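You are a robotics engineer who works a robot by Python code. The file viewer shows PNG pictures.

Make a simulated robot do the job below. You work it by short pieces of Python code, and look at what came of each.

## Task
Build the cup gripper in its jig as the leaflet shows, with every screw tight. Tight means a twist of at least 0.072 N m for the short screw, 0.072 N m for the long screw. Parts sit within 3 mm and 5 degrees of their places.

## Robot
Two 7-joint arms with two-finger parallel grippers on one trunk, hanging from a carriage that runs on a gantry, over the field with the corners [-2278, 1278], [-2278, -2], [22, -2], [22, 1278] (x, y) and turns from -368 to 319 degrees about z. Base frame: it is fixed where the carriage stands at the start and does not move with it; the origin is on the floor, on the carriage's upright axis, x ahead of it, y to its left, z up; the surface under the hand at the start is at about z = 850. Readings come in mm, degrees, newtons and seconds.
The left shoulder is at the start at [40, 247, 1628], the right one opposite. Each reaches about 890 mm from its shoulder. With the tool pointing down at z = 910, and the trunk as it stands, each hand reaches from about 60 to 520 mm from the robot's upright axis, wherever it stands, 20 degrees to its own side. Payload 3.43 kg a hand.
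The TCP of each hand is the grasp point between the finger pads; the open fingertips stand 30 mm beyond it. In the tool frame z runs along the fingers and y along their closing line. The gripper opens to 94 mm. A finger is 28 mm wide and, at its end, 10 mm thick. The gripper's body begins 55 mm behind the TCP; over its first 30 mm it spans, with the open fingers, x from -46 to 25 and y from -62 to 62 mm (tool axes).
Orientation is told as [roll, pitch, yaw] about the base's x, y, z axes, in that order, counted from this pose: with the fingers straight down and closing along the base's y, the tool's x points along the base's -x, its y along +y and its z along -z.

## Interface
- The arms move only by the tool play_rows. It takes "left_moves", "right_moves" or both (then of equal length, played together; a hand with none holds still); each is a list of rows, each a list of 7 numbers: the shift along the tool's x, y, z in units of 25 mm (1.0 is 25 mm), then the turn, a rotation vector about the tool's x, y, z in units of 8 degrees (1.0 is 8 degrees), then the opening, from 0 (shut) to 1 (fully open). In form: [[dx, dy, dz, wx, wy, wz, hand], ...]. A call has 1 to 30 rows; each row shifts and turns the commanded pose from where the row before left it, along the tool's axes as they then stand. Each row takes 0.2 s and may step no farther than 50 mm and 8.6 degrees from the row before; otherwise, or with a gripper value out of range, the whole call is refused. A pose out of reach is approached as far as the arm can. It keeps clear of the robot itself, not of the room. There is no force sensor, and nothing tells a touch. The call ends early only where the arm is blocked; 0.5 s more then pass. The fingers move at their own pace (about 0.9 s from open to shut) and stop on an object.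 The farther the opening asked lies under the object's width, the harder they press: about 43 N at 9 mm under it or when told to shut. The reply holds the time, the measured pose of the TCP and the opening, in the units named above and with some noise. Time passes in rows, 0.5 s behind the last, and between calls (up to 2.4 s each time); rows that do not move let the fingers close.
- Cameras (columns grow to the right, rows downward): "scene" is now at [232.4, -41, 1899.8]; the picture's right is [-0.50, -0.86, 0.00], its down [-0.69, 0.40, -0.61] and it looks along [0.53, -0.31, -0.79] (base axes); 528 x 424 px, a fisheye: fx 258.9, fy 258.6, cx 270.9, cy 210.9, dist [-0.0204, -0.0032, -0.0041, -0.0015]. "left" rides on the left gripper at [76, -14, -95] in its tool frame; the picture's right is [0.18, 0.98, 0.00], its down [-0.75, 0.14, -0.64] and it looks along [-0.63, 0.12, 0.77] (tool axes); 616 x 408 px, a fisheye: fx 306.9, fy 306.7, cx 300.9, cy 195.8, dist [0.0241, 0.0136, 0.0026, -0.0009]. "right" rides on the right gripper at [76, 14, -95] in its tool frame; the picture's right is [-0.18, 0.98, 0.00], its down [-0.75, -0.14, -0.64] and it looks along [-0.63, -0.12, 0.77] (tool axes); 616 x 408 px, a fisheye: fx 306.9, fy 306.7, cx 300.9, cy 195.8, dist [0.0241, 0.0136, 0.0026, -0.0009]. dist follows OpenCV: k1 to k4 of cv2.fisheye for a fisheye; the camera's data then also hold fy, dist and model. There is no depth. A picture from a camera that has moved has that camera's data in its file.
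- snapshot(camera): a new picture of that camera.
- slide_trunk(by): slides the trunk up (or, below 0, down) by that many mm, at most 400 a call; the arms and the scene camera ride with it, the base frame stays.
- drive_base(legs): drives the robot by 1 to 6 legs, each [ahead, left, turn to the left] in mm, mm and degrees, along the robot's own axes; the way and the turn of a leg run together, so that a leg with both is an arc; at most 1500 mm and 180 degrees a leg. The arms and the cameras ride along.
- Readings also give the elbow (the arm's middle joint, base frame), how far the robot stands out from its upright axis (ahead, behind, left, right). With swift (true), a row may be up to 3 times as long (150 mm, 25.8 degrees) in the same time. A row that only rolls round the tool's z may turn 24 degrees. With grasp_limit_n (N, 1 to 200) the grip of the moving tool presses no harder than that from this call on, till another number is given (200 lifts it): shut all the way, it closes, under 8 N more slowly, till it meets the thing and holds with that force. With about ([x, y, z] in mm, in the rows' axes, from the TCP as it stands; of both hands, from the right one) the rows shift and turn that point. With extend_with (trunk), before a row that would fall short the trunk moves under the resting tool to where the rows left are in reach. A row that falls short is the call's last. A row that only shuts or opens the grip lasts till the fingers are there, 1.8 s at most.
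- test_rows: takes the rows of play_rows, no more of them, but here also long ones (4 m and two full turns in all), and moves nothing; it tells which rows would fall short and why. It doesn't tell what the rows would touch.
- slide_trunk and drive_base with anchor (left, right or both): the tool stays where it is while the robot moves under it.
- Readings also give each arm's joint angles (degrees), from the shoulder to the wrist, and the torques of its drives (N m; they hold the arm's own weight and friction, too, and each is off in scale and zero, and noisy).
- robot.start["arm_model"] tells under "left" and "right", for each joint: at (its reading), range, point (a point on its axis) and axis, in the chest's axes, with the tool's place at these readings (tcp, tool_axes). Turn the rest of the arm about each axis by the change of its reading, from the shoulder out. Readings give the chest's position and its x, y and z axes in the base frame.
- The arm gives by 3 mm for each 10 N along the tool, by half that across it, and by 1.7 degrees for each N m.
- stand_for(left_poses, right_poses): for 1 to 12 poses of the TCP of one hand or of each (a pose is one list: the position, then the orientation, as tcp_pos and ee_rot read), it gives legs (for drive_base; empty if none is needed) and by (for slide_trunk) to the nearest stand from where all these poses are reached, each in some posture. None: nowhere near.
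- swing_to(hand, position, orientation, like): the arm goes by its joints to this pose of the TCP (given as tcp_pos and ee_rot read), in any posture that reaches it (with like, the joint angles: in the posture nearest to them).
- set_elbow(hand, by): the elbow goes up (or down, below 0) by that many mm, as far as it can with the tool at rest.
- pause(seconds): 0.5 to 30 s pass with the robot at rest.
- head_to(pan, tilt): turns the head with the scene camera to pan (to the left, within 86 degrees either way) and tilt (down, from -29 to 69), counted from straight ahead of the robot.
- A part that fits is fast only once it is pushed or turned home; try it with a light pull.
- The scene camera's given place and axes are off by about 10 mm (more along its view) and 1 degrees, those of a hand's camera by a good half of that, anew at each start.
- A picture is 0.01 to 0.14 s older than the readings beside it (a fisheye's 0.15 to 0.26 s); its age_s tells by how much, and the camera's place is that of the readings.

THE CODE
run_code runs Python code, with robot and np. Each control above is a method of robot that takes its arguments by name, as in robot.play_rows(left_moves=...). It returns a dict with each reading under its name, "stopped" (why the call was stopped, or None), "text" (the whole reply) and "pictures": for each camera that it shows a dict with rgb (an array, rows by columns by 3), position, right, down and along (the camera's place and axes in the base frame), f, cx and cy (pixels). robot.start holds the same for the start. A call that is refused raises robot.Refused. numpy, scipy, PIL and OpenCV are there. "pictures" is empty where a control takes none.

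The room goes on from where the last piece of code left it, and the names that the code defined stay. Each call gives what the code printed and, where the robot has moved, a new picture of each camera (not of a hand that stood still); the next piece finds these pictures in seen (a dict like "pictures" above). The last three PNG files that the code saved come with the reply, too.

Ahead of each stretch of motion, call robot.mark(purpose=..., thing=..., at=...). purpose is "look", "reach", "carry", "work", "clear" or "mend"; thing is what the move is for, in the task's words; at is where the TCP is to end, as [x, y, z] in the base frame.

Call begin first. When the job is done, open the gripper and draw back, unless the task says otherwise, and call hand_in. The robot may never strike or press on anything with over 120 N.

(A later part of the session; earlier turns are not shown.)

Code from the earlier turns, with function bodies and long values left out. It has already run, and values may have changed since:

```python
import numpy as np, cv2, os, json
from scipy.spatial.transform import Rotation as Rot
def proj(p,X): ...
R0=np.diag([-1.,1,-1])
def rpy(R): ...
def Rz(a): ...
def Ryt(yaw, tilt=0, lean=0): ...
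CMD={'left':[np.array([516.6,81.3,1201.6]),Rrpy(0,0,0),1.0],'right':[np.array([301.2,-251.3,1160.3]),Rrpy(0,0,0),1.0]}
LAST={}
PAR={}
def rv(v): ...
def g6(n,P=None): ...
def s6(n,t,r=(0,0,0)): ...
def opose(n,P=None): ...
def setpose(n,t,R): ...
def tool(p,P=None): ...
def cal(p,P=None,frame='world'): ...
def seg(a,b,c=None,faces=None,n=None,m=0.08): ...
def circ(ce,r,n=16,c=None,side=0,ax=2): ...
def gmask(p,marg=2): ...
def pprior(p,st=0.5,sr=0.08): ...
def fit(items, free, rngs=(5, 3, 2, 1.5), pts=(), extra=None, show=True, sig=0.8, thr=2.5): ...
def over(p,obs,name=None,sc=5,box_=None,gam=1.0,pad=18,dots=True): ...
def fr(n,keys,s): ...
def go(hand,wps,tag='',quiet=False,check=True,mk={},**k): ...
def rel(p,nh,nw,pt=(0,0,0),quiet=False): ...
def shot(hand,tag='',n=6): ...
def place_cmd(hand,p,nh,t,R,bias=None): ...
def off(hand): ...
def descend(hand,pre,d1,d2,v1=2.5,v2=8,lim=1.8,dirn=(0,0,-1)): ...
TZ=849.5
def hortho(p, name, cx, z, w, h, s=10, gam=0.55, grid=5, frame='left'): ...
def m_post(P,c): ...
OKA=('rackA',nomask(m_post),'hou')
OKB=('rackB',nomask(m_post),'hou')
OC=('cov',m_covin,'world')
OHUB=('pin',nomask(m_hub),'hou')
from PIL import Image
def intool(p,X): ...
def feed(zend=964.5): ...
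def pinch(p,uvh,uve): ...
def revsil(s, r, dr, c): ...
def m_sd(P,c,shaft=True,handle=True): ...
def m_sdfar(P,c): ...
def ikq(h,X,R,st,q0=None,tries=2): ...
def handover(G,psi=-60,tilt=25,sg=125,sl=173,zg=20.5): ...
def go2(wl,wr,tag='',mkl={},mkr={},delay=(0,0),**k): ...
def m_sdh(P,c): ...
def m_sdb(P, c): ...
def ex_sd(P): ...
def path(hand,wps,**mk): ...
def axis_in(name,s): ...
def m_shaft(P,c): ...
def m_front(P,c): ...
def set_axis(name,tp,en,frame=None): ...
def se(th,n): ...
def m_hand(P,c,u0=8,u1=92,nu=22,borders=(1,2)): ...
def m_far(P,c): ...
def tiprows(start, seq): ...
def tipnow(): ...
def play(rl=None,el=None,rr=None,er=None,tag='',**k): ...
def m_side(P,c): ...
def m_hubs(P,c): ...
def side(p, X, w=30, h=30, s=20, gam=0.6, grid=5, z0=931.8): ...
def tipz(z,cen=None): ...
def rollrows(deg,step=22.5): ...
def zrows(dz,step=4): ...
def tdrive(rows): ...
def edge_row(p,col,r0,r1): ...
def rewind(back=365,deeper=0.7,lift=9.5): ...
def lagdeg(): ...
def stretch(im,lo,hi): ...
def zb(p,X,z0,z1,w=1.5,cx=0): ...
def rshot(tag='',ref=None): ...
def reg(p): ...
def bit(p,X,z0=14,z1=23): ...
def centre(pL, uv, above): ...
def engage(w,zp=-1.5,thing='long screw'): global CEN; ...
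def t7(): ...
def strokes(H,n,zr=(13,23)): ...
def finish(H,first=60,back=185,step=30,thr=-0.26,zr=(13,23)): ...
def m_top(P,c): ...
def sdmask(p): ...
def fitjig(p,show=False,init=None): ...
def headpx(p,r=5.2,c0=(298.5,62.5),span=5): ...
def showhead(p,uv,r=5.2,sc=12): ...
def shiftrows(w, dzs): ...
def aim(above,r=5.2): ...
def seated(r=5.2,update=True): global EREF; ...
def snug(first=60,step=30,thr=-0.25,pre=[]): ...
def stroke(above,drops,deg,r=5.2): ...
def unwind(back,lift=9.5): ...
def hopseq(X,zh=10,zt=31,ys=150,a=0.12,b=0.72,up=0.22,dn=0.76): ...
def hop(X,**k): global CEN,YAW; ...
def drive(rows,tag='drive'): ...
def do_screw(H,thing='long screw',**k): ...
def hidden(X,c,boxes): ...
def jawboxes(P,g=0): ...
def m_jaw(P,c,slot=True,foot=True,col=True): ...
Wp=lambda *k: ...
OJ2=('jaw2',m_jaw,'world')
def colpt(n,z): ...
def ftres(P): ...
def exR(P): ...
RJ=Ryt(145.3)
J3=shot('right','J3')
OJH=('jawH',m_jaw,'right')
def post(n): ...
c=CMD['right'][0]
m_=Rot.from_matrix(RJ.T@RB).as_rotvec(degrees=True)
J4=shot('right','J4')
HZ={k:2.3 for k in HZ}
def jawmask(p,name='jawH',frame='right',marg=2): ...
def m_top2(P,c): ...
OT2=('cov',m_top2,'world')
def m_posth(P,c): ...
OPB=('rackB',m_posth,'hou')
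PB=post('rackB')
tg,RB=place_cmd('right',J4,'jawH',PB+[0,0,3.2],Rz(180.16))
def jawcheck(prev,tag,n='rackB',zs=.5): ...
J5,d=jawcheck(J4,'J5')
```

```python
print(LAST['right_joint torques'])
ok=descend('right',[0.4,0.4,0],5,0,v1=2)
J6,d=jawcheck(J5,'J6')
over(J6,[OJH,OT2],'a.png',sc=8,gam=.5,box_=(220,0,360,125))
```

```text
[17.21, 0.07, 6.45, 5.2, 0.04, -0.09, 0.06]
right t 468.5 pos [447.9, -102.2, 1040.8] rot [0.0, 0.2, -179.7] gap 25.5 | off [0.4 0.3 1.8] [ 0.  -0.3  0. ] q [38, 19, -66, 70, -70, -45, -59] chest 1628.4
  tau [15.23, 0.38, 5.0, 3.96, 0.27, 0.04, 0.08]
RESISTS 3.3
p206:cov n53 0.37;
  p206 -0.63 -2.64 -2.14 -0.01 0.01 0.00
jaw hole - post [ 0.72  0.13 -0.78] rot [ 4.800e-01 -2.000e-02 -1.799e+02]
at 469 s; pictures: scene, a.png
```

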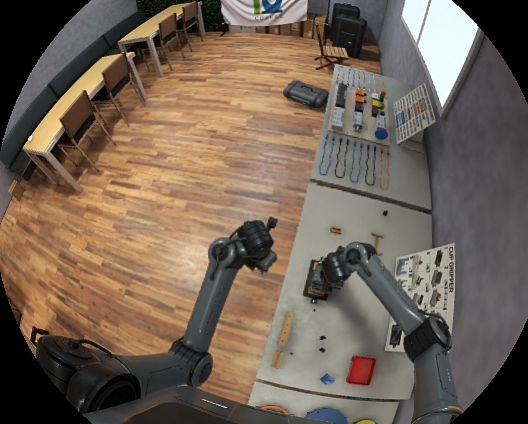

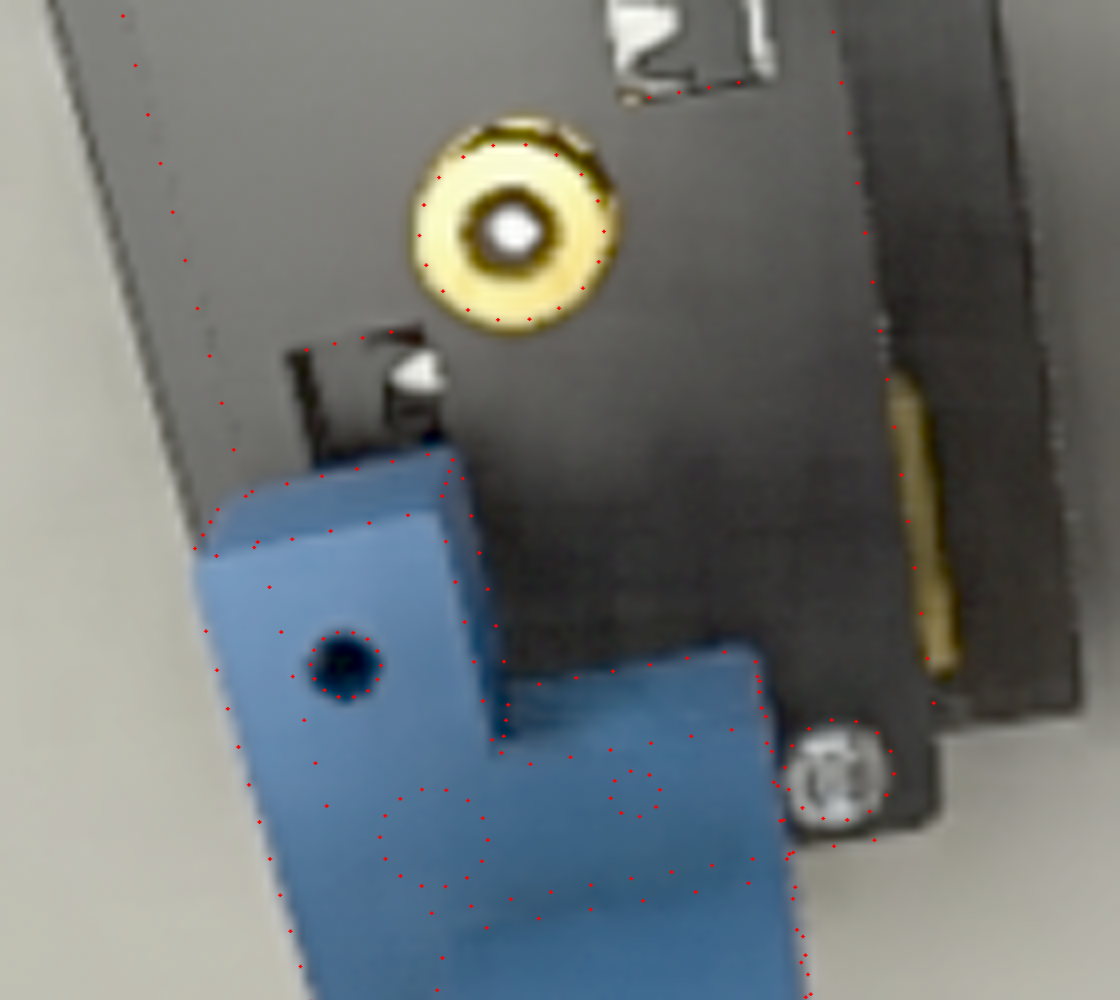

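```python
robot.mark(purpose='mend',thing='jaw',at=[447.,-104.,1027.])
c=CMD['right'][0].copy()
go('right',[(c+[-0.2,0,4],None,None,5),(c+[-0.75,-0.1,4],None,None,5),(c+[-0.75,-0.1,0],None,None,2)],mk=dict(settle=1,ease=False),check=False);print(LAST['right_joint torques'])
J7,d=jawcheck(J6,'J7')
over(J7,[OJH,OT2],'a.png',sc=8,gam=.5,box_=(220,0,360,125))
```

```text
right t 469.6 pos [447.6, -102.9, 1038.8] rot [0.3, 0.1, -179.8] gap 25.5 | off [ 0.9 -0.3 -0.2] [-0.3 -0.2 -0.1] q [38, 19, -66, 70, -70, -45, -59] chest 1628.3
[17.41, 0.11, 6.02, 5.27, 0.11, -0.13, 0.0]
p207:cov n53 0.35;
  p207 -0.66 -2.48 -2.13 -0.01 0.01 0.02
jaw hole - post [-0.56 -0.32 -2.74] rot [ -0.34   0.22 180.  ]
at 470 s; pictures: scene, a.png
```

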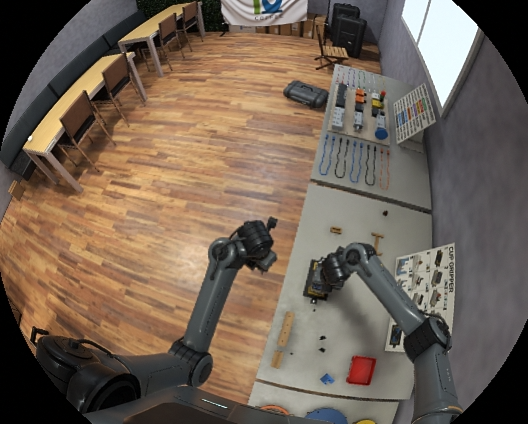

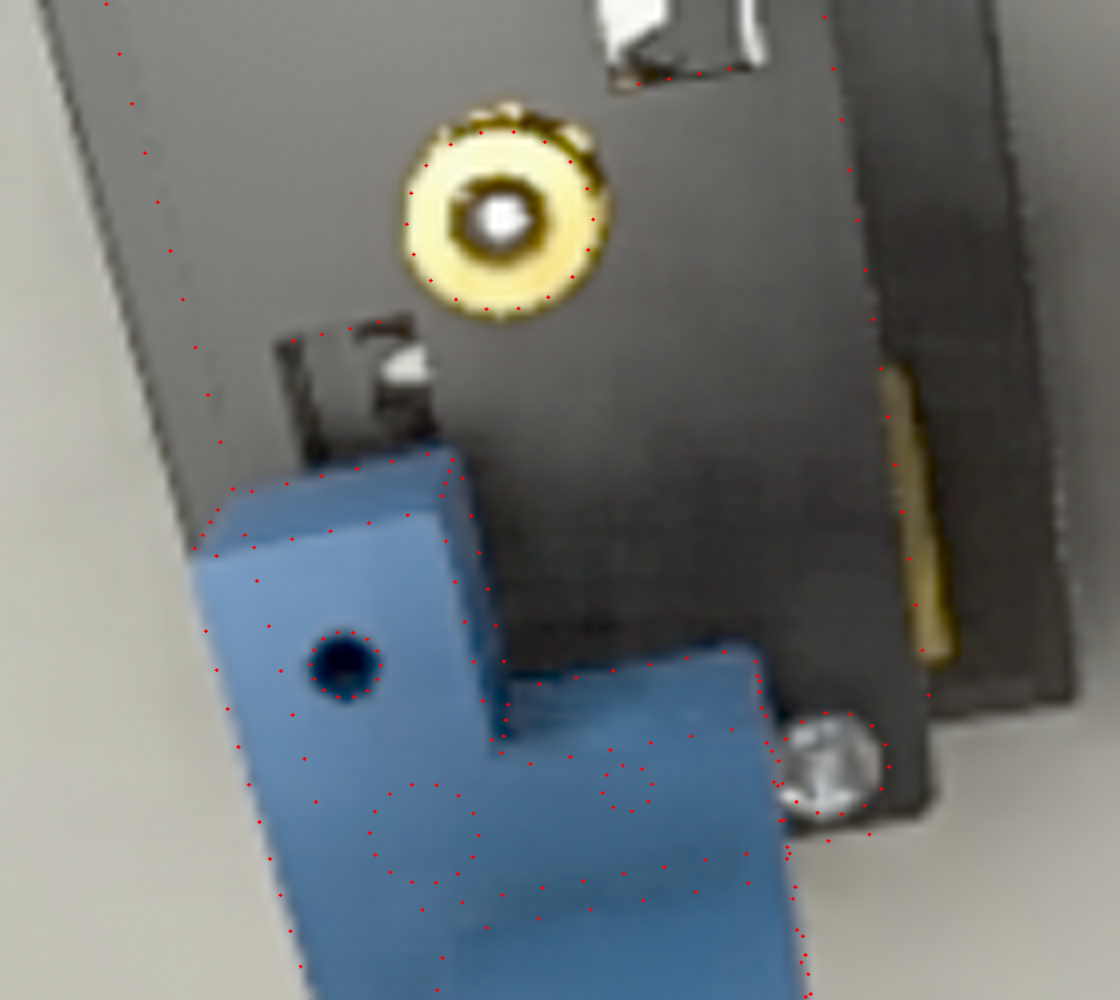

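```python
robot.mark(purpose='carry',thing='jaw',at=[447.,-104.,1027.])
def tq(h='right'): return LAST[h+'_joint torques']
c=CMD['right'][0].copy()
go('right',[(c+[0.2,0,-9],None,None,3)],mk=dict(settle=0,ease=False),check=False);print(tq())
for i in range(3):
    if off('right')[2]>1.8: break
    go('right',[(CMD['right'][0]+[0,0,-2.2],None,None,3)],mk=dict(settle=0,ease=False),check=False);print(tq())
J8,d=jawcheck(J7,'J8')
over(J8,[OJH,OT2],'a.png',sc=8,gam=.5,box_=(220,0,360,125))
```

```text
right t 470.7 pos [447.0, -101.6, 1029.9] rot [0.2, 0.0, -179.8] gap 25.5 | off [ 0.1  1.  -0.1] [-0.2 -0.1 -0.1] q [38, 18, -67, 68, -68, -44, -61] chest 1628.3
[17.7, -0.17, 5.81, 5.11, 0.23, -0.06, 0.06]
right t 471.1 pos [447.1, -101.6, 1029.4] rot [0.2, 0.1, -179.8] gap 25.5 | off [0.2 1.  1.6] [-0.2 -0.2 -0.1] q [38, 18, -67, 68, -67, -44, -61] chest 1628.4
[15.89, 0.19, 5.1, 3.74, 0.52, -0.02, 0.03]
right t 471.5 pos [447.6, -102.3, 1026.5] rot [0.1, 0.1, -179.7] gap 25.5 | off [0.7 0.3 0.9] [-0.1 -0.2  0. ] q [38, 19, -67, 68, -67, -44, -61] chest 1628.4
[14.63, 0.37, 4.46, 3.49, 0.56, -0.03, -0.03]
right t 471.9 pos [447.5, -102.4, 1026.5] rot [0.0, 0.2, -179.7] gap 25.5 | off [0.6 0.2 3.1] [ 0.  -0.3  0. ] q [38, 19, -67, 68, -67, -44, -61] chest 1628.5
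[13.07, 1.1, 4.15, 2.44, 0.98, -0.05, -0.06]
p208:cov n53 0.31;
  p208 0.10 -2.56 -2.05 -0.01 0.01 0.02
jaw hole - post [  0.3    0.07 -14.4 ] rot [ 5.6000e-01  5.0000e-02 -1.7985e+02]
at 472 s; pictures: scene, right, a.png
```

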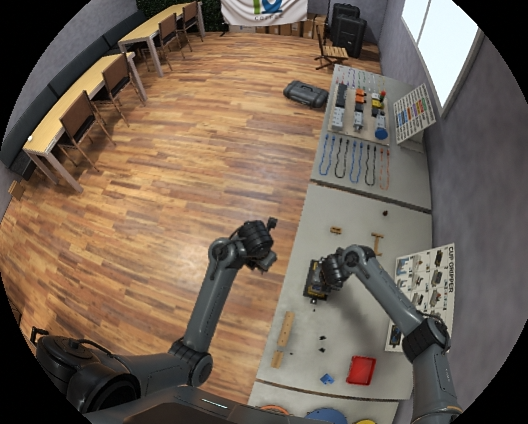

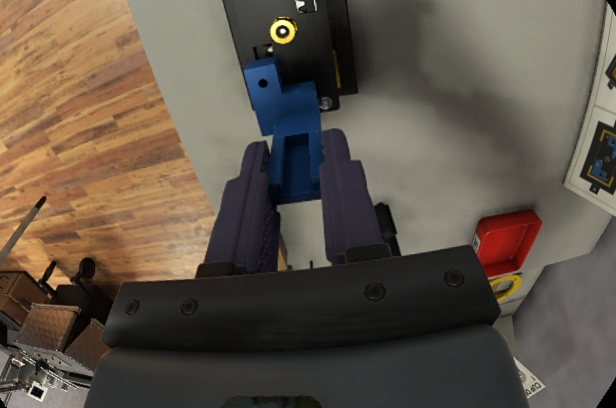

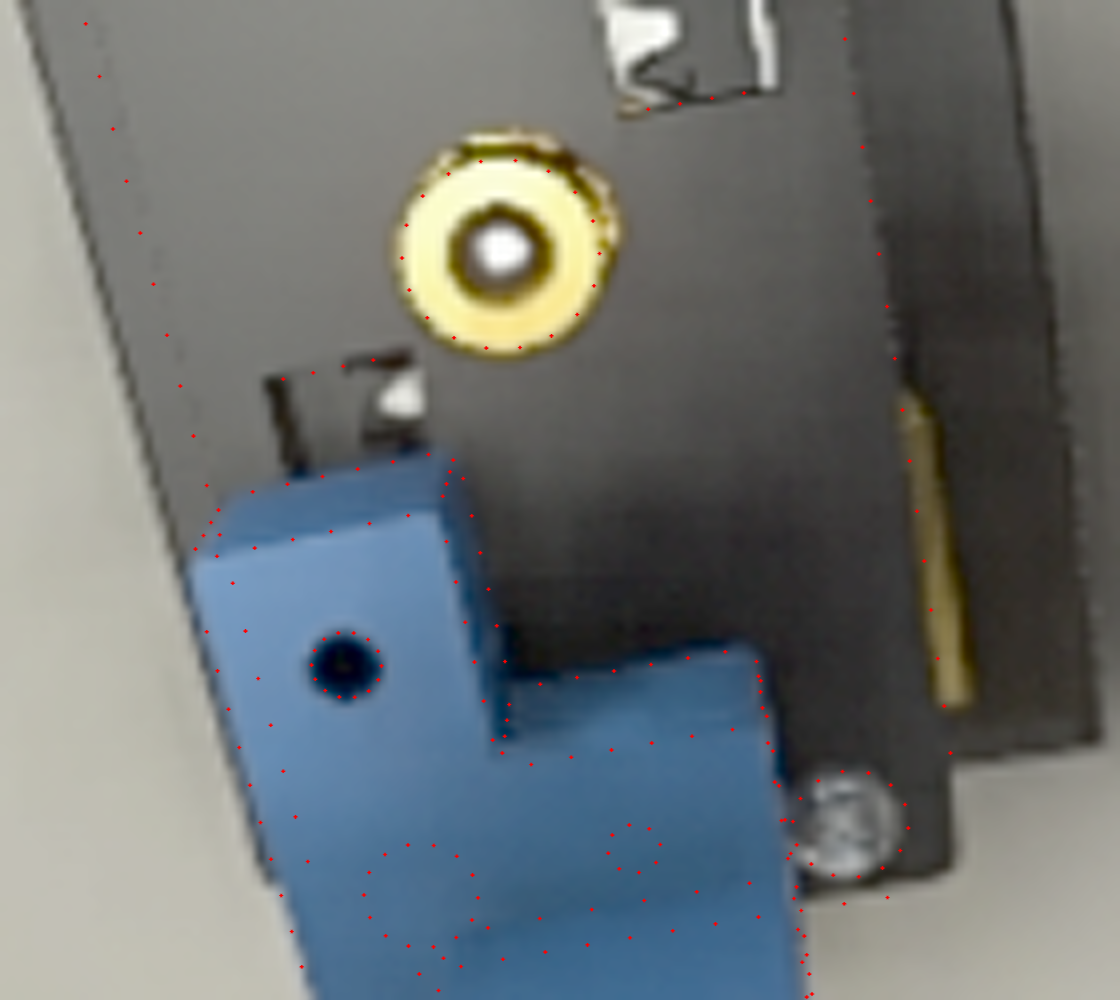

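```python
robot.mark(purpose='clear',thing='jaw',at=[447.,-104.,1075.])
c=CMD['right'][0].copy()
go('right',[(c+[0,0,3.5],None,0,5),(None,None,.42),(None,None,.42),(c+[0,0,46],None,.45,22)],'j9',mk=dict(settle=1,ease=False),check=False)
J9=shot('right','J9');s6(J9['id'],g6(J8['id'])[0])
setpose('jawB',PB+[0,0,-13.3],Rz(180.16));OJB=('jawB',m_jaw,'world')
q=dict(J9);jawmask(q,'jawB','world',3)
fit([(q,[OT2])],{**pprior(J9,2,.15),J9['id']+'.z':(-2.,.6)},rngs=(3,2,1.5))
fit([(J9,[OJB])],{**fr('jawB','xy',1.5),'jawB.z':1.,**fr('jawB','abc',2)},rngs=(4,3,2,1.5))
print(g6('jawB')[0]-PB)
over(J9,[OJB,OT2],'a.png',sc=6,gam=.5,box_=(215,0,375,170))
```

```text
right t 474.0 pos [446.8, -102.6, 1069.3] rot [0.1, -0.2, -179.7] gap 42.3 | off [-0.1 -0.  -0.1] [-0.1  0.1  0. ] q [39, 20, -64, 74, -77, -46, -52] chest 1628.3
p209:cov n49 0.28;
  p209 -0.85 -2.96 -2.06 -0.03 0.02 0.02
p209:jawB n155 0.21;
  jawB x=476.55(0.18) y=-88.19(0.14) z=940.36(0.53) a=-1.51(0.19) b=2.55(0.24) c=-179.53(0.39)
[  0.44952097   0.37394653 -12.72105253]
at 474 s; pictures: scene, right, a.png
```

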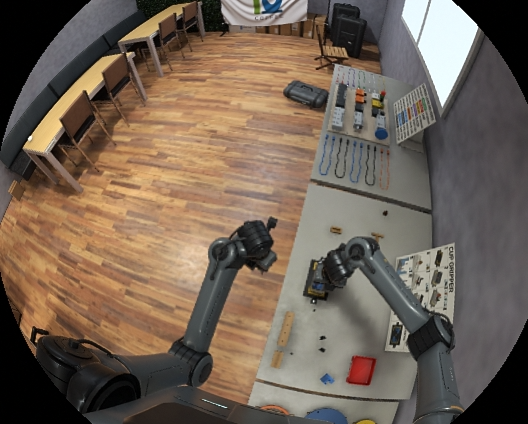

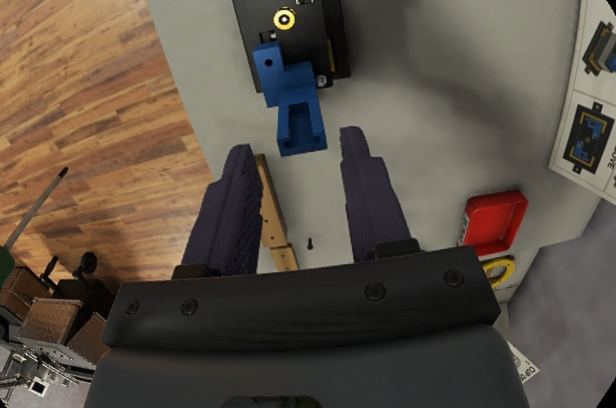

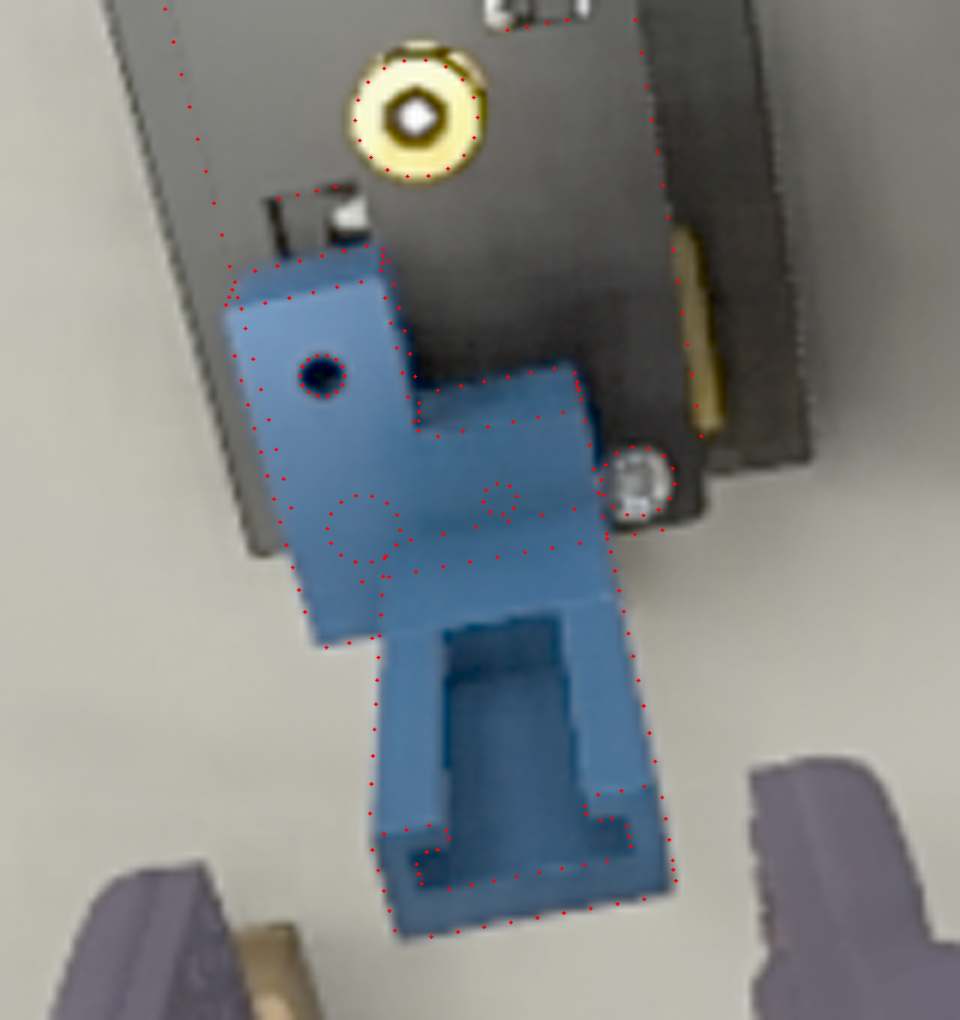

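```python
RJ=Ryt(54.7);tg=colpt('jaw2',84.1)+[0,0,42]-RJ@[1.5,0,0]-g6('armR')[0]
robot.mark(purpose='reach',thing='jaw',at=[float(x) for x in colpt('jaw2',86)])
c=CMD['right'][0]
go('right',[(c+[-25,-8,10],Ryt(172),.48),(tg+[25,8,40],Ryt(66),.48),(tg,RJ,.48,25)],'k1',mk=dict(settle=2))
K1=shot('right','K1');s6(K1['id'],g6('armR')[0])
fit([(K1,[OJ2])],{**pprior(K1,3,.15),K1['id']+'.z':(-1.5,1.),'jaw2.c':.5},rngs=(5,3,2,1.5))
print('column top in tool',intool(K1,colpt('jaw2',84.1)), Rot.from_matrix((tool(K1)[1]@R0).T@opose('jaw2')[1]).as_rotvec(degrees=True))
over(K1,[OJ2],'a.png',sc=6,gam=.7,pad=14)
```

```text
right t 478.3 pos [108.4, -215.2, 978.0] rot [0.1, 0.1, 55.0] gap 45.1 | off [0.3 0.5 0.2] [-0.   0.1  0.3] q [-3, 52, -77, 108, -14, -55, 38] chest 1628.0
p210:jaw2 n183 0.20;
  p210 0.41 0.12 -0.81 0.07 0.07 -0.01
  jaw2 c=54.82(0.27)
column top in tool [ 4.28122718 -0.19381066 43.46762445] [-0.22410054 -0.0558459  -0.14562952]
at 478 s; pictures: scene, right, a.png
```

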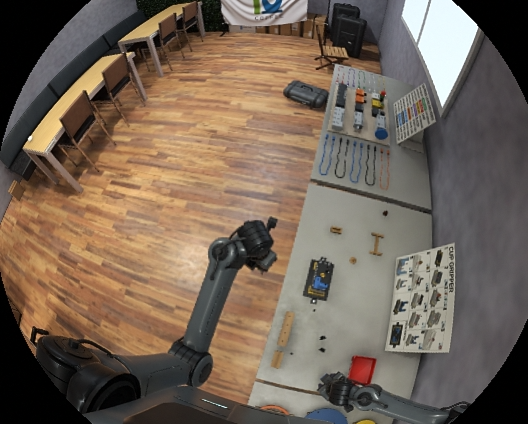

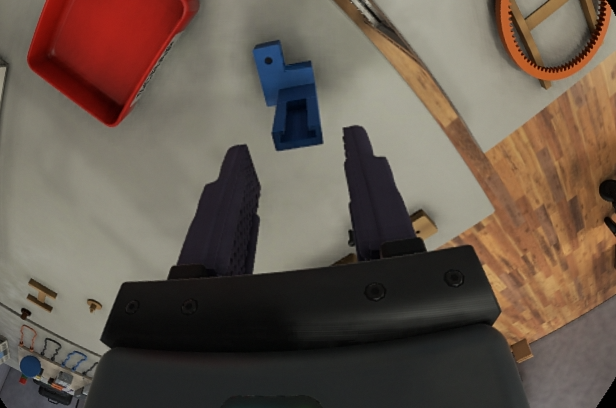

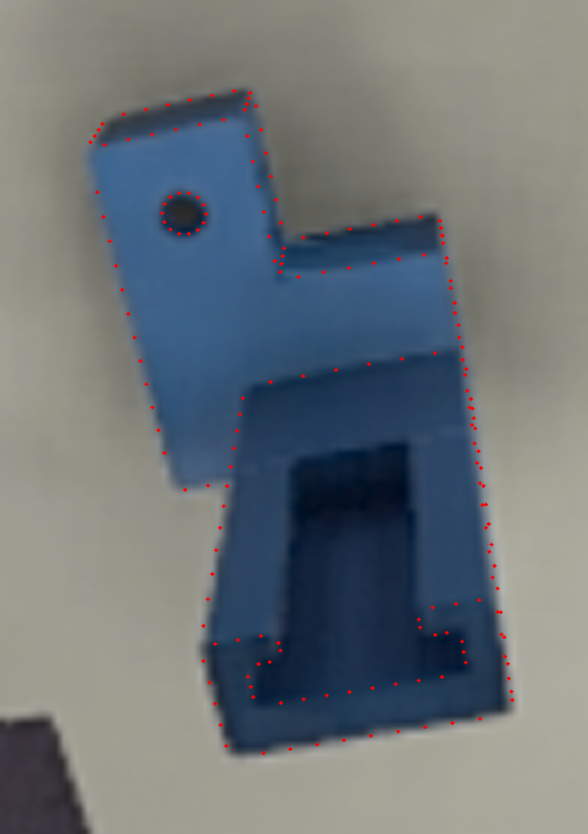

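```python
c=CMD['right'][0]+RJ@[2.7,-0.1,0]
go('right',[(c+[0,0,-29],RJ,.42,18),(c+[0,0,-41.5],RJ,.42,8)],'k2',mk=dict(settle=0))
go('right',[(None,None,0)],mk=dict(settle=1),check=False)
K2=shot('right','K2');z1=g6('jawH')[0][2]
t0=tool(K2)[0][2]+g6(K1['id'])[0][2];print('z in hand by readings',TZ-t0)
fit([(K2,[OJH])],{**fr('jawH','xy',2),'jawH.z':(TZ-t0,.7),**fr('jawH','abc',.7)},rngs=(5,3,2,1.5))
over(K2,[OJH],'a.png',sc=6,gam=.6,pad=14)
```

```text
right t 479.8 pos [108.1, -217.2, 935.7] rot [0.2, 0.1, 55.0] gap 39.4 | off [ 1.5  0.7 -0.6] [0.  0.2 0.3] q [-2, 48, -78, 98, -10, -51, 35] chest 1628.0
right t 480.7 pos [108.1, -217.1, 935.6] rot [0.1, 0.1, 55.0] gap 25.4 | off [ 1.5  0.8 -0.7] [-0.   0.1  0.3] q [-2, 48, -78, 98, -10, -51, 35] chest 1628.0
z in hand by readings -85.53234947066983
p211:jawH n127 0.15;
  jawH x=-29.89(0.14) y=-15.11(0.11) z=-86.05(0.39) a=0.01(0.18) b=-0.02(0.28) c=-0.16(0.28)
at 481 s; pictures: scene, right, a.png
```

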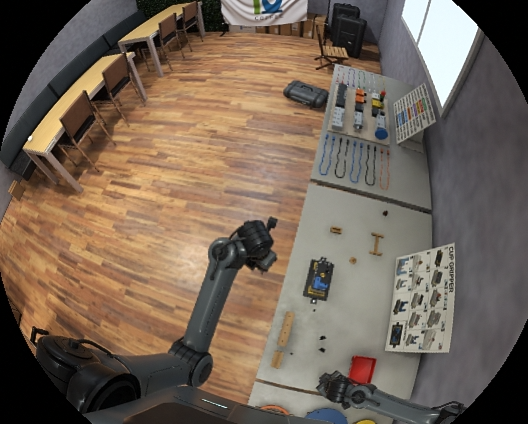

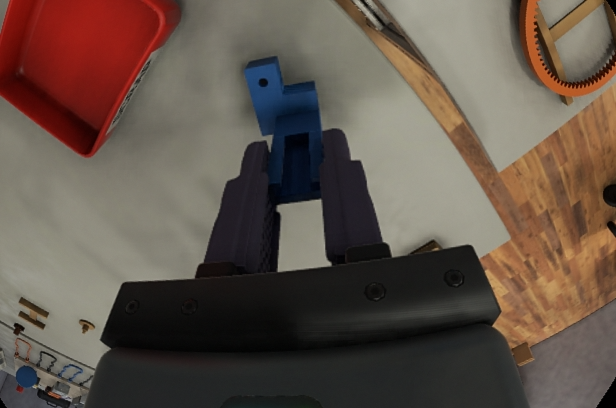

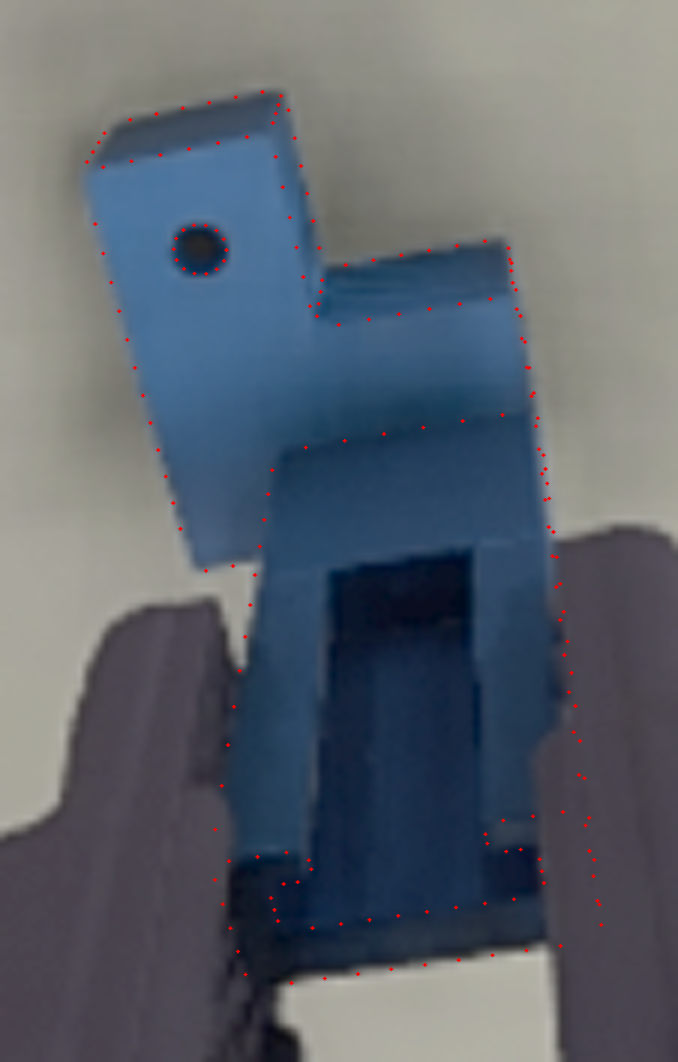

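```python
PA=post('rackA')-[1,0,0]
tg,RA=place_cmd('right',J4,'jawH',PA+[15,0,15],Rz(0.16));RA=Ryt(0.2);print(tg)
robot.mark(purpose='carry',thing='jaw',at=[555.,-104.5,1027.])
c=CMD['right'][0]
go('right',[(c+[0,0,25],RJ,0,15),([150,-215,1015],Ryt(46),0),([470,-188,1060],Ryt(10),0),(tg+[-12,-22,5],Ryt(1.5),0),(tg,RA,0,20)],'k3',mk=dict(settle=2))
K3=shot('right','K3');s6(K3['id'],g6('armR')[0])
fit([(K3,[OJH])],{**fr('jawH','xy',.5),'jawH.z':.1,**fr('jawH','abc',.3)},rngs=(2,1.5));jawmask(K3);jawmask(K3,'jawB','world',4)
over(K3,[OJH,OT2,OKA],'a.png',sc=8,gam=.5,box_=(220,0,360,110))
```

```text
[ 570.13979938 -103.52118529 1055.52982435]
right t 485.0 pos [570.6, -103.1, 1055.6] rot [0.1, -0.2, 0.5] gap 25.4 | off [0.5 0.4 0.1] [ 0.1 -0.2  0.3] q [44, 4, -42, 36, -59, -54, 85] chest 1628.5
p212:jawH n128 0.20;
  jawH x=-29.84(0.11) y=-15.10(0.10) z=-86.06(0.10) a=0.03(0.15) b=0.00(0.18) c=-0.13(0.21)
at 485 s; pictures: scene, right, a.png
```

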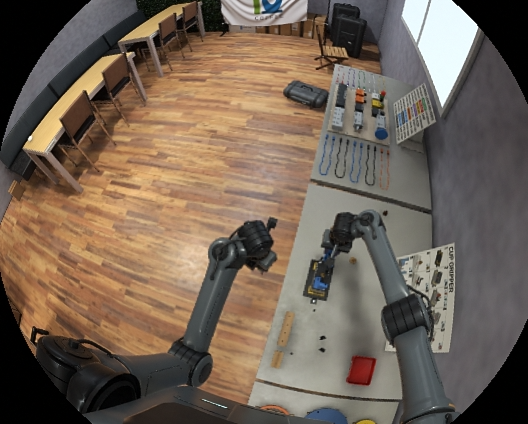

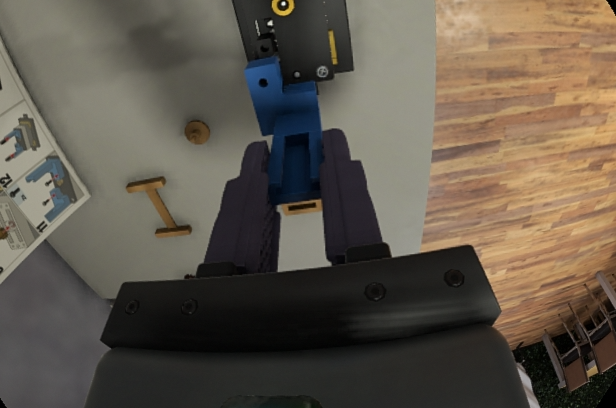

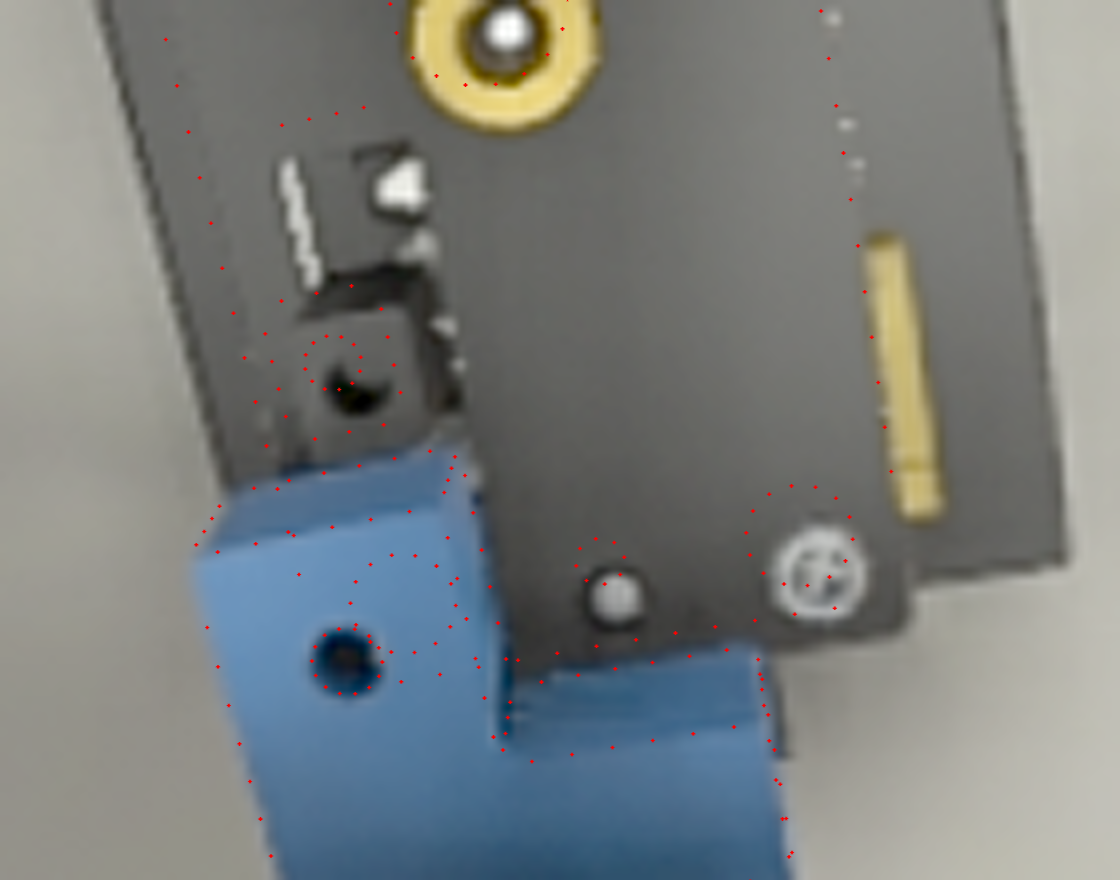

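```python
P3=[(K3,np.array(uv),'cov',l) for uv,l in[((296.6,74.0),(52,0,0)),((321.9,71.2),(52,18,2.5)),((282.6,4.4),(0,0,10))]]
fit([],{**pprior(K3,4,.2),K3['id']+'.z':(-3.,1.)},rngs=(5,5),pts=P3)
fit([(K3,[OT2])],{**pprior(K3,4,.25),K3['id']+'.z':(-3.,1.)},rngs=(2,1.5,1.5),pts=P3)
fit([(K3,[('rackA',lambda P,c:m_post(P,c),'hou')])],{'rackA.x':2,'rackA.y':1},rngs=(3,2,1.5))
over(K3,[OJH,OT2,OKA],'a.png',sc=8,gam=.5,box_=(220,0,360,110))
Image.fromarray(hortho(K3,'rackA',(0,0),0,30,24,25,gam=.5,frame='hou')).save('b.png')
rel(K3,'jawH','cov')
```

```text
p212:cov n2 0.43; p212:cov n2 0.11; p212:cov n2 0.31;
  p212 -3.30 -2.22 -2.95 0.01 0.02 0.11
p212:cov n50 0.40; p212:cov n2 0.35; p212:cov n2 0.18; p212:cov n2 0.28;
  p212 -3.29 -2.16 -2.77 0.02 0.04 0.19
p212:rackA n20 0.35;
  rackA x=24.16(0.24) y=-15.79(0.25)
held point in cov [ 37.54 -16.25  34.54] rot [ 0.14 -0.1   0.52]
at 485 s; pictures: a.png, b.png
```

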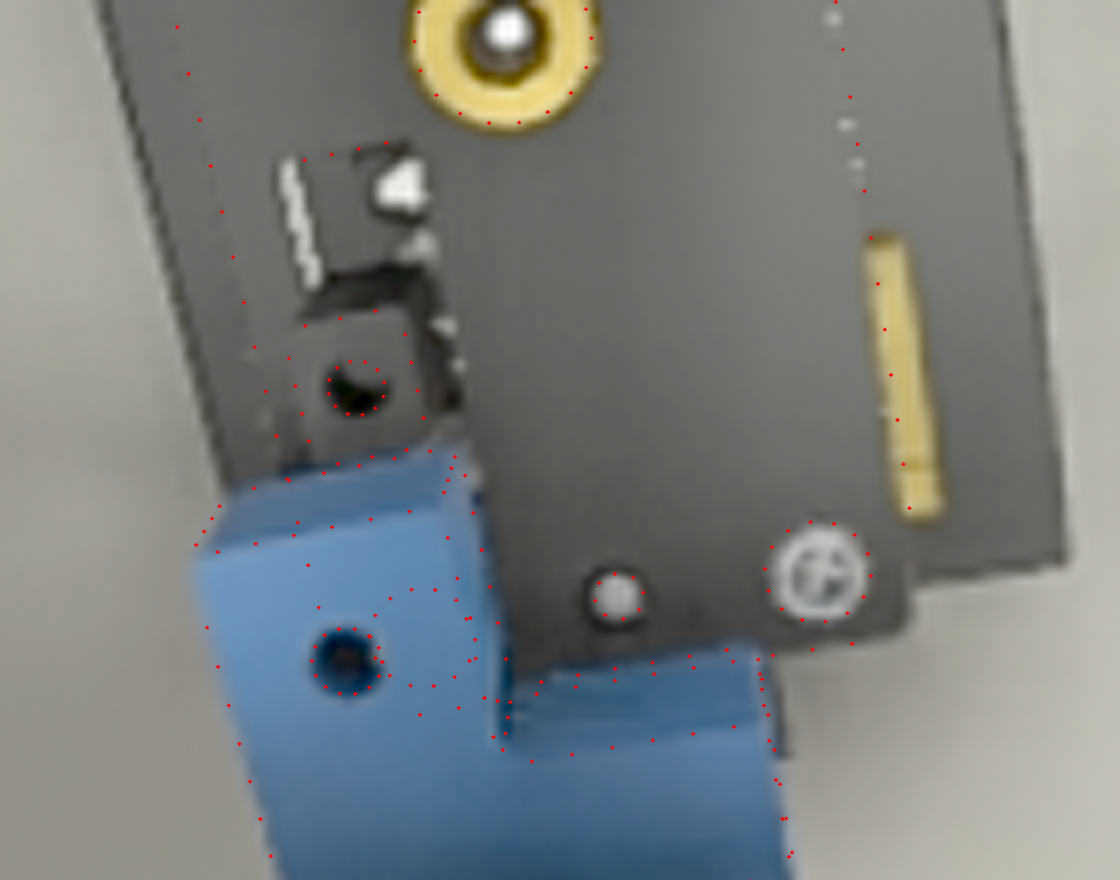

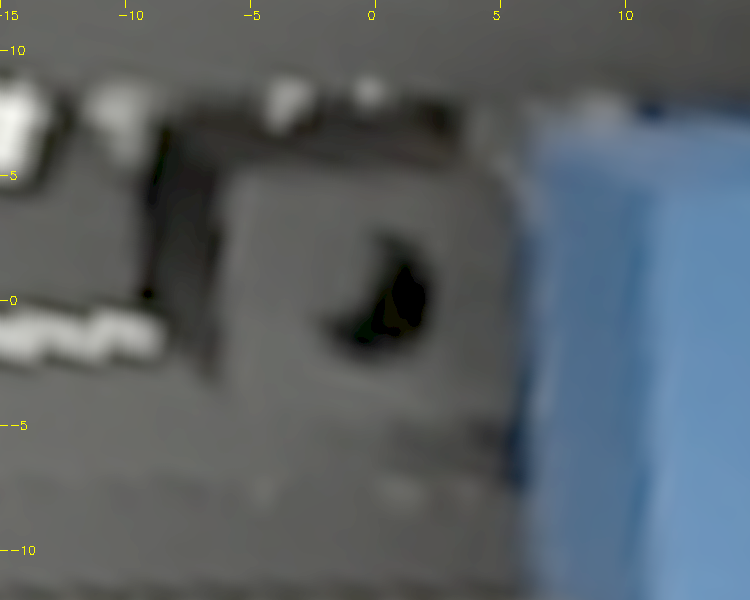

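```python
PAR['rackA.y']=-15.62;PA=post('rackA')
tg,RA=place_cmd('right',K3,'jawH',PA+[0,0,3.5],Rz(0.16));print(rpy(RA))
go('right',[(tg+[2,0,4],RA,0,12),(tg,RA,0,4)],'k4',mk=dict(settle=2))
_jm=jawmask
def jawcheck(prev,tag,n='rackB',zs=.5):
    p=shot('right',tag);s6(p['id'],*g6(prev['id']))
    fit([(p,[OJH])],{**fr('jawH','xy',.3),'jawH.z':.05,**fr('jawH','abc',.2)},rngs=(2,1.5),show=False);jawmask(p);jawmask(p,'jawB','world',4)
    t,r=g6(p['id']);fit([(p,[OT2])],{**fr(p['id'],'xy',2),**fr(p['id'],'abc',.12),p['id']+'.z':zs},rngs=(3,2,1.5))
    d,e=rel(p,'jawH','hou',quiet=True);d=d-g6(n)[0];print('jaw hole - post',d.round(2),'rot',e.round(2));return p,d
K4,d=jawcheck(K3,'K4','rackA');print(tq())
over(K4,[OJH,OT2,OKA],'a.png',sc=8,gam=.5,box_=(220,0,360,125))
```

```text
[-0.14153668  0.09580365 -0.23643006]
right t 486.3 pos [556.8, -101.5, 1046.1] rot [0.1, 0.3, 0.1] gap 25.4 | off [-0.4  1.6  0.4] [0.2 0.2 0.3] q [42, 4, -43, 38, -59, -55, 86] chest 1628.5
p213:cov n58 0.17;
  p213 -2.11 -1.64 0.02 0.03 0.21 -2.73
jaw hole - post [0.14 1.27 4.08] rot [0.11 0.35 0.  ]
[21.34, -2.09, 4.17, 6.42, 0.02, -0.02, 0.01]
at 486 s; pictures: scene, right, a.png
```

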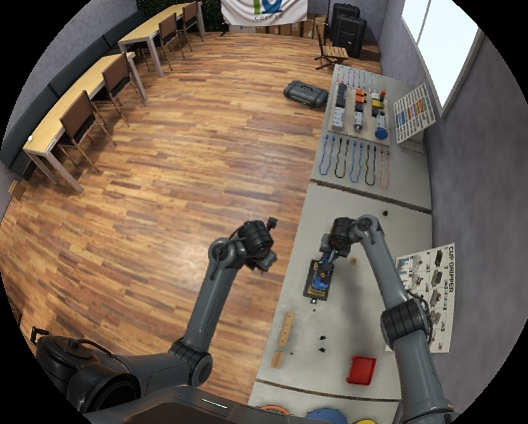

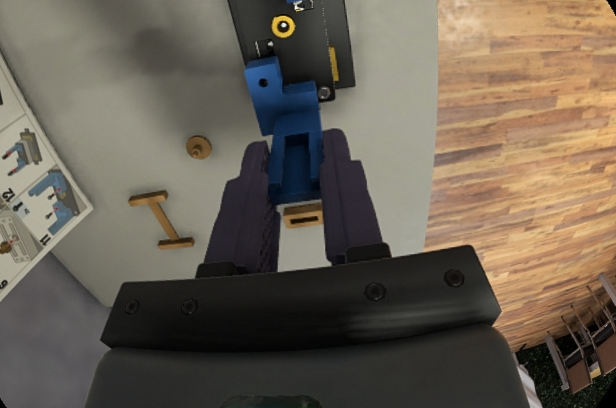

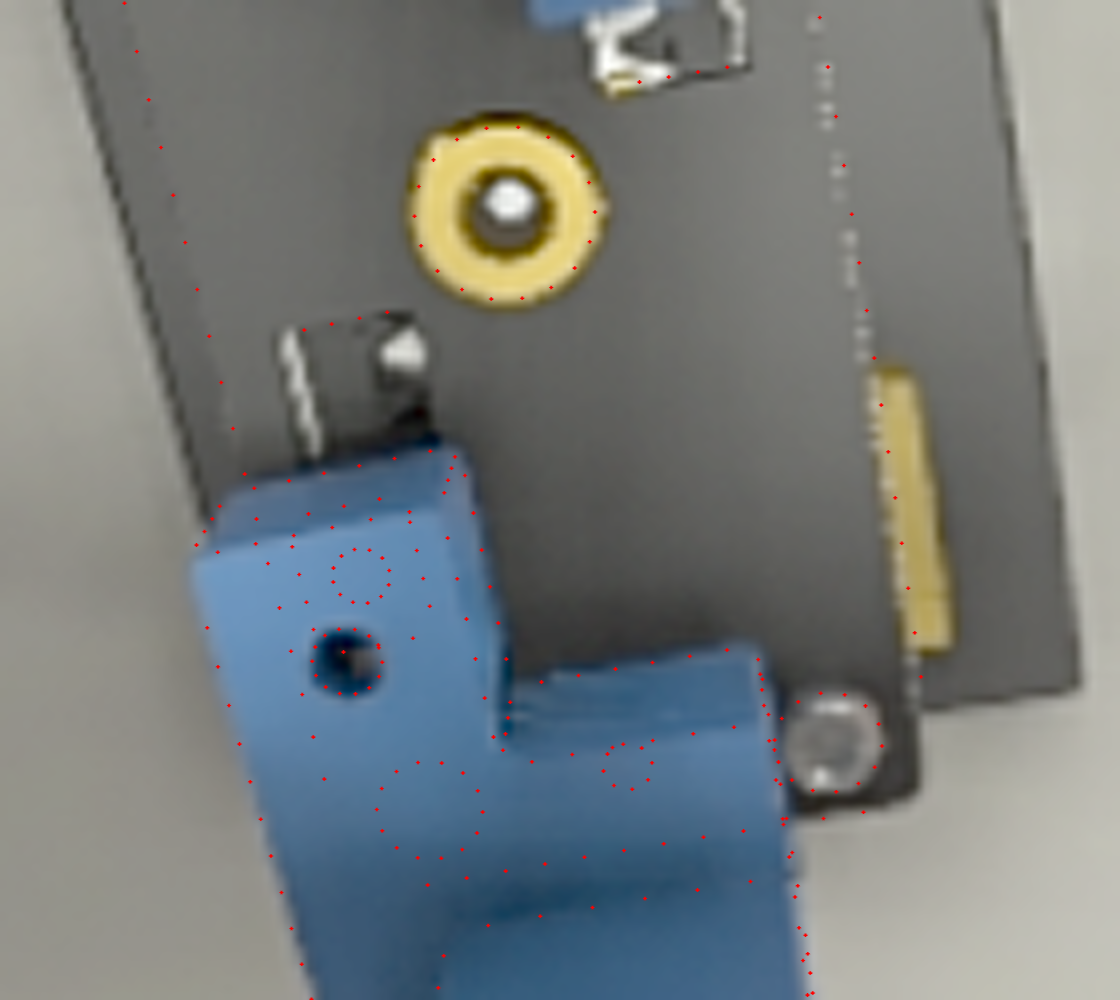

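```python
c=CMD['right'][0].copy()
go('right',[(c+[-0.1,-1.25,-1.2],None,None,3),(c+[-0.1,-1.25,-2.8],None,None,3)],mk=dict(settle=1,ease=False),check=False)
K5,d=jawcheck(K4,'K5','rackA');print(tq())
```

```text
right t 487.1 pos [557.8, -104.0, 1043.5] rot [0.1, 0.3, 0.0] gap 25.4 | off [0.7 0.3 0.6] [0.2 0.2 0.2] q [42, 4, -43, 38, -59, -54, 86] chest 1628.5
p214:cov n59 0.21;
  p214 -3.33 -1.81 0.03 0.04 0.22 -2.59
jaw hole - post [-0.1  -0.49  1.68] rot [0.21 0.36 0.  ]
[20.56, -2.15, 3.71, 6.64, 0.04, -0.14, 0.1]
at 487 s; pictures: scene
```

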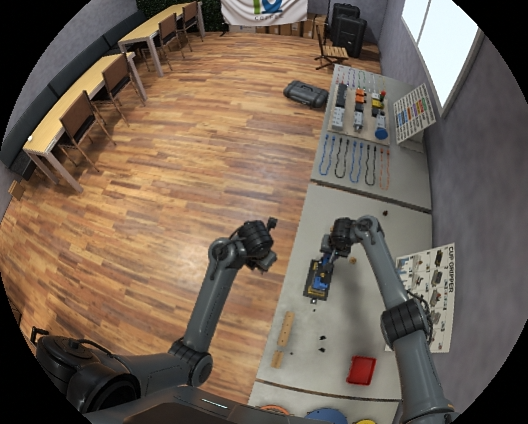

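```python
ok=descend('right',[0.0,0.25,-0.3],4.7,0,v1=2)
K6,d=jawcheck(K5,'K6','rackA')
```

```text
right t 488.3 pos [557.0, -102.2, 1037.5] rot [0.1, 0.3, 0.0] gap 25.4 | off [-0.1  1.9 -0.4] [0.2 0.2 0.2] q [42, 4, -43, 36, -57, -54, 84] chest 1628.5
  tau [21.24, -1.62, 3.48, 6.03, -0.06, -0.15, 0.13]
p215:cov n59 0.25;
  p215 -2.25 -2.09 0.04 0.03 0.24 -2.29
jaw hole - post [ 0.06  0.19 -3.98] rot [0.21 0.37 0.06]
at 488 s; pictures: scene, right
```

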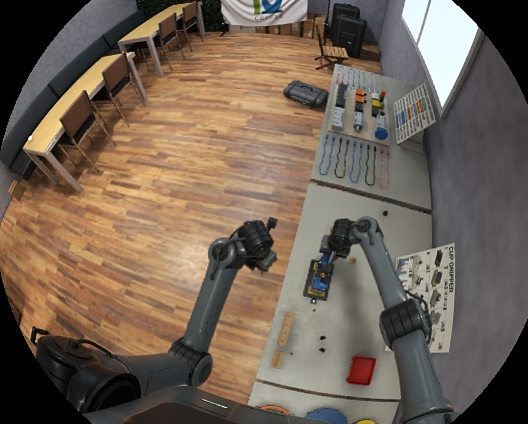

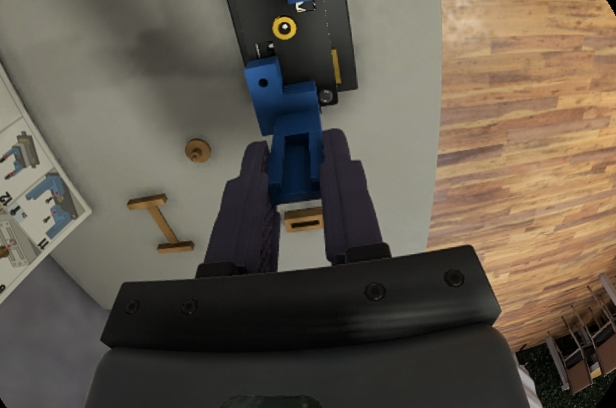

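```python
c=CMD['right'][0].copy()
go('right',[(c+[0,0,-7.5],None,None,4),(c+[0,0,-10.8],None,None,2)],mk=dict(settle=0,ease=False),check=False);print(tq())
K7,d=jawcheck(K6,'K7','rackA')
assert d[2]<-12
robot.mark(purpose='clear',thing='jaw',at=[555.,-104.,1075.])
c=CMD['right'][0].copy()
go('right',[(c+[0,0,1],None,.42,5),(None,None,.42),(c+[0,0,45],None,.45,22)],'k8',mk=dict(settle=1,ease=False),check=False)
K8=shot('right','K8');s6(K8['id'],*g6(K7['id']))
setpose('jawA',PA+[0,0,-12.8],Rz(0.16)@rv([-1.5,2.5,0]));OJA=('jawA',m_jaw,'world')
q=dict(K8);jawmask(q,'jawA','world',3);jawmask(q,'jawB','world',3)
fit([(q,[OT2])],{**fr(K8['id'],'xy',2),**fr(K8['id'],'abc',.12),K8['id']+'.z':.5},rngs=(3,2,1.5))
fit([(K8,[OJA])],{**fr('jawA','xy',1.5),'jawA.z':1.,**fr('jawA','abc',2)},rngs=(4,3,2,1.5))
print(g6('jawA')[0]-PA)
over(K8,[OJA,OT2],'a.png',sc=6,gam=.5,box_=(215,0,375,170))
```

```text
right t 489.2 pos [558.1, -103.6, 1027.3] rot [0.1, 0.3, 0.1] gap 25.4 | off [1.  0.5 0.2] [0.2 0.2 0.3] q [42, 3, -44, 34, -55, -52, 82] chest 1627.3
[20.17, -1.75, 3.17, 4.79, 0.07, -0.01, -0.05]
p216:cov n57 0.22;
  p216 -3.25 -1.08 0.05 0.04 0.25 -2.06
jaw hole - post [  0.18  -0.16 -13.74] rot [0.22 0.34 0.17]
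right t 490.5 pos [555.9, -104.2, 1071.2] rot [0.0, 0.1, 0.0] gap 42.1 | off [-1.2 -0.1 -0.9] [0.1 0.  0.2] q [41, 6, -39, 45, -66, -59, 92] chest 1627.2
p217:cov n49 0.35;
  p217 -1.21 -0.57 0.06 0.02 0.27 -1.94
p217:jawA n166 0.22;
  jawA x=524.45(0.19) y=-119.28(0.13) z=940.88(0.54) a=-1.04(0.18) b=2.92(0.25) c=0.47(0.37)
[ -0.45240283   0.14696715 -12.22268331]
at 490 s; pictures: scene, right, a.png
```

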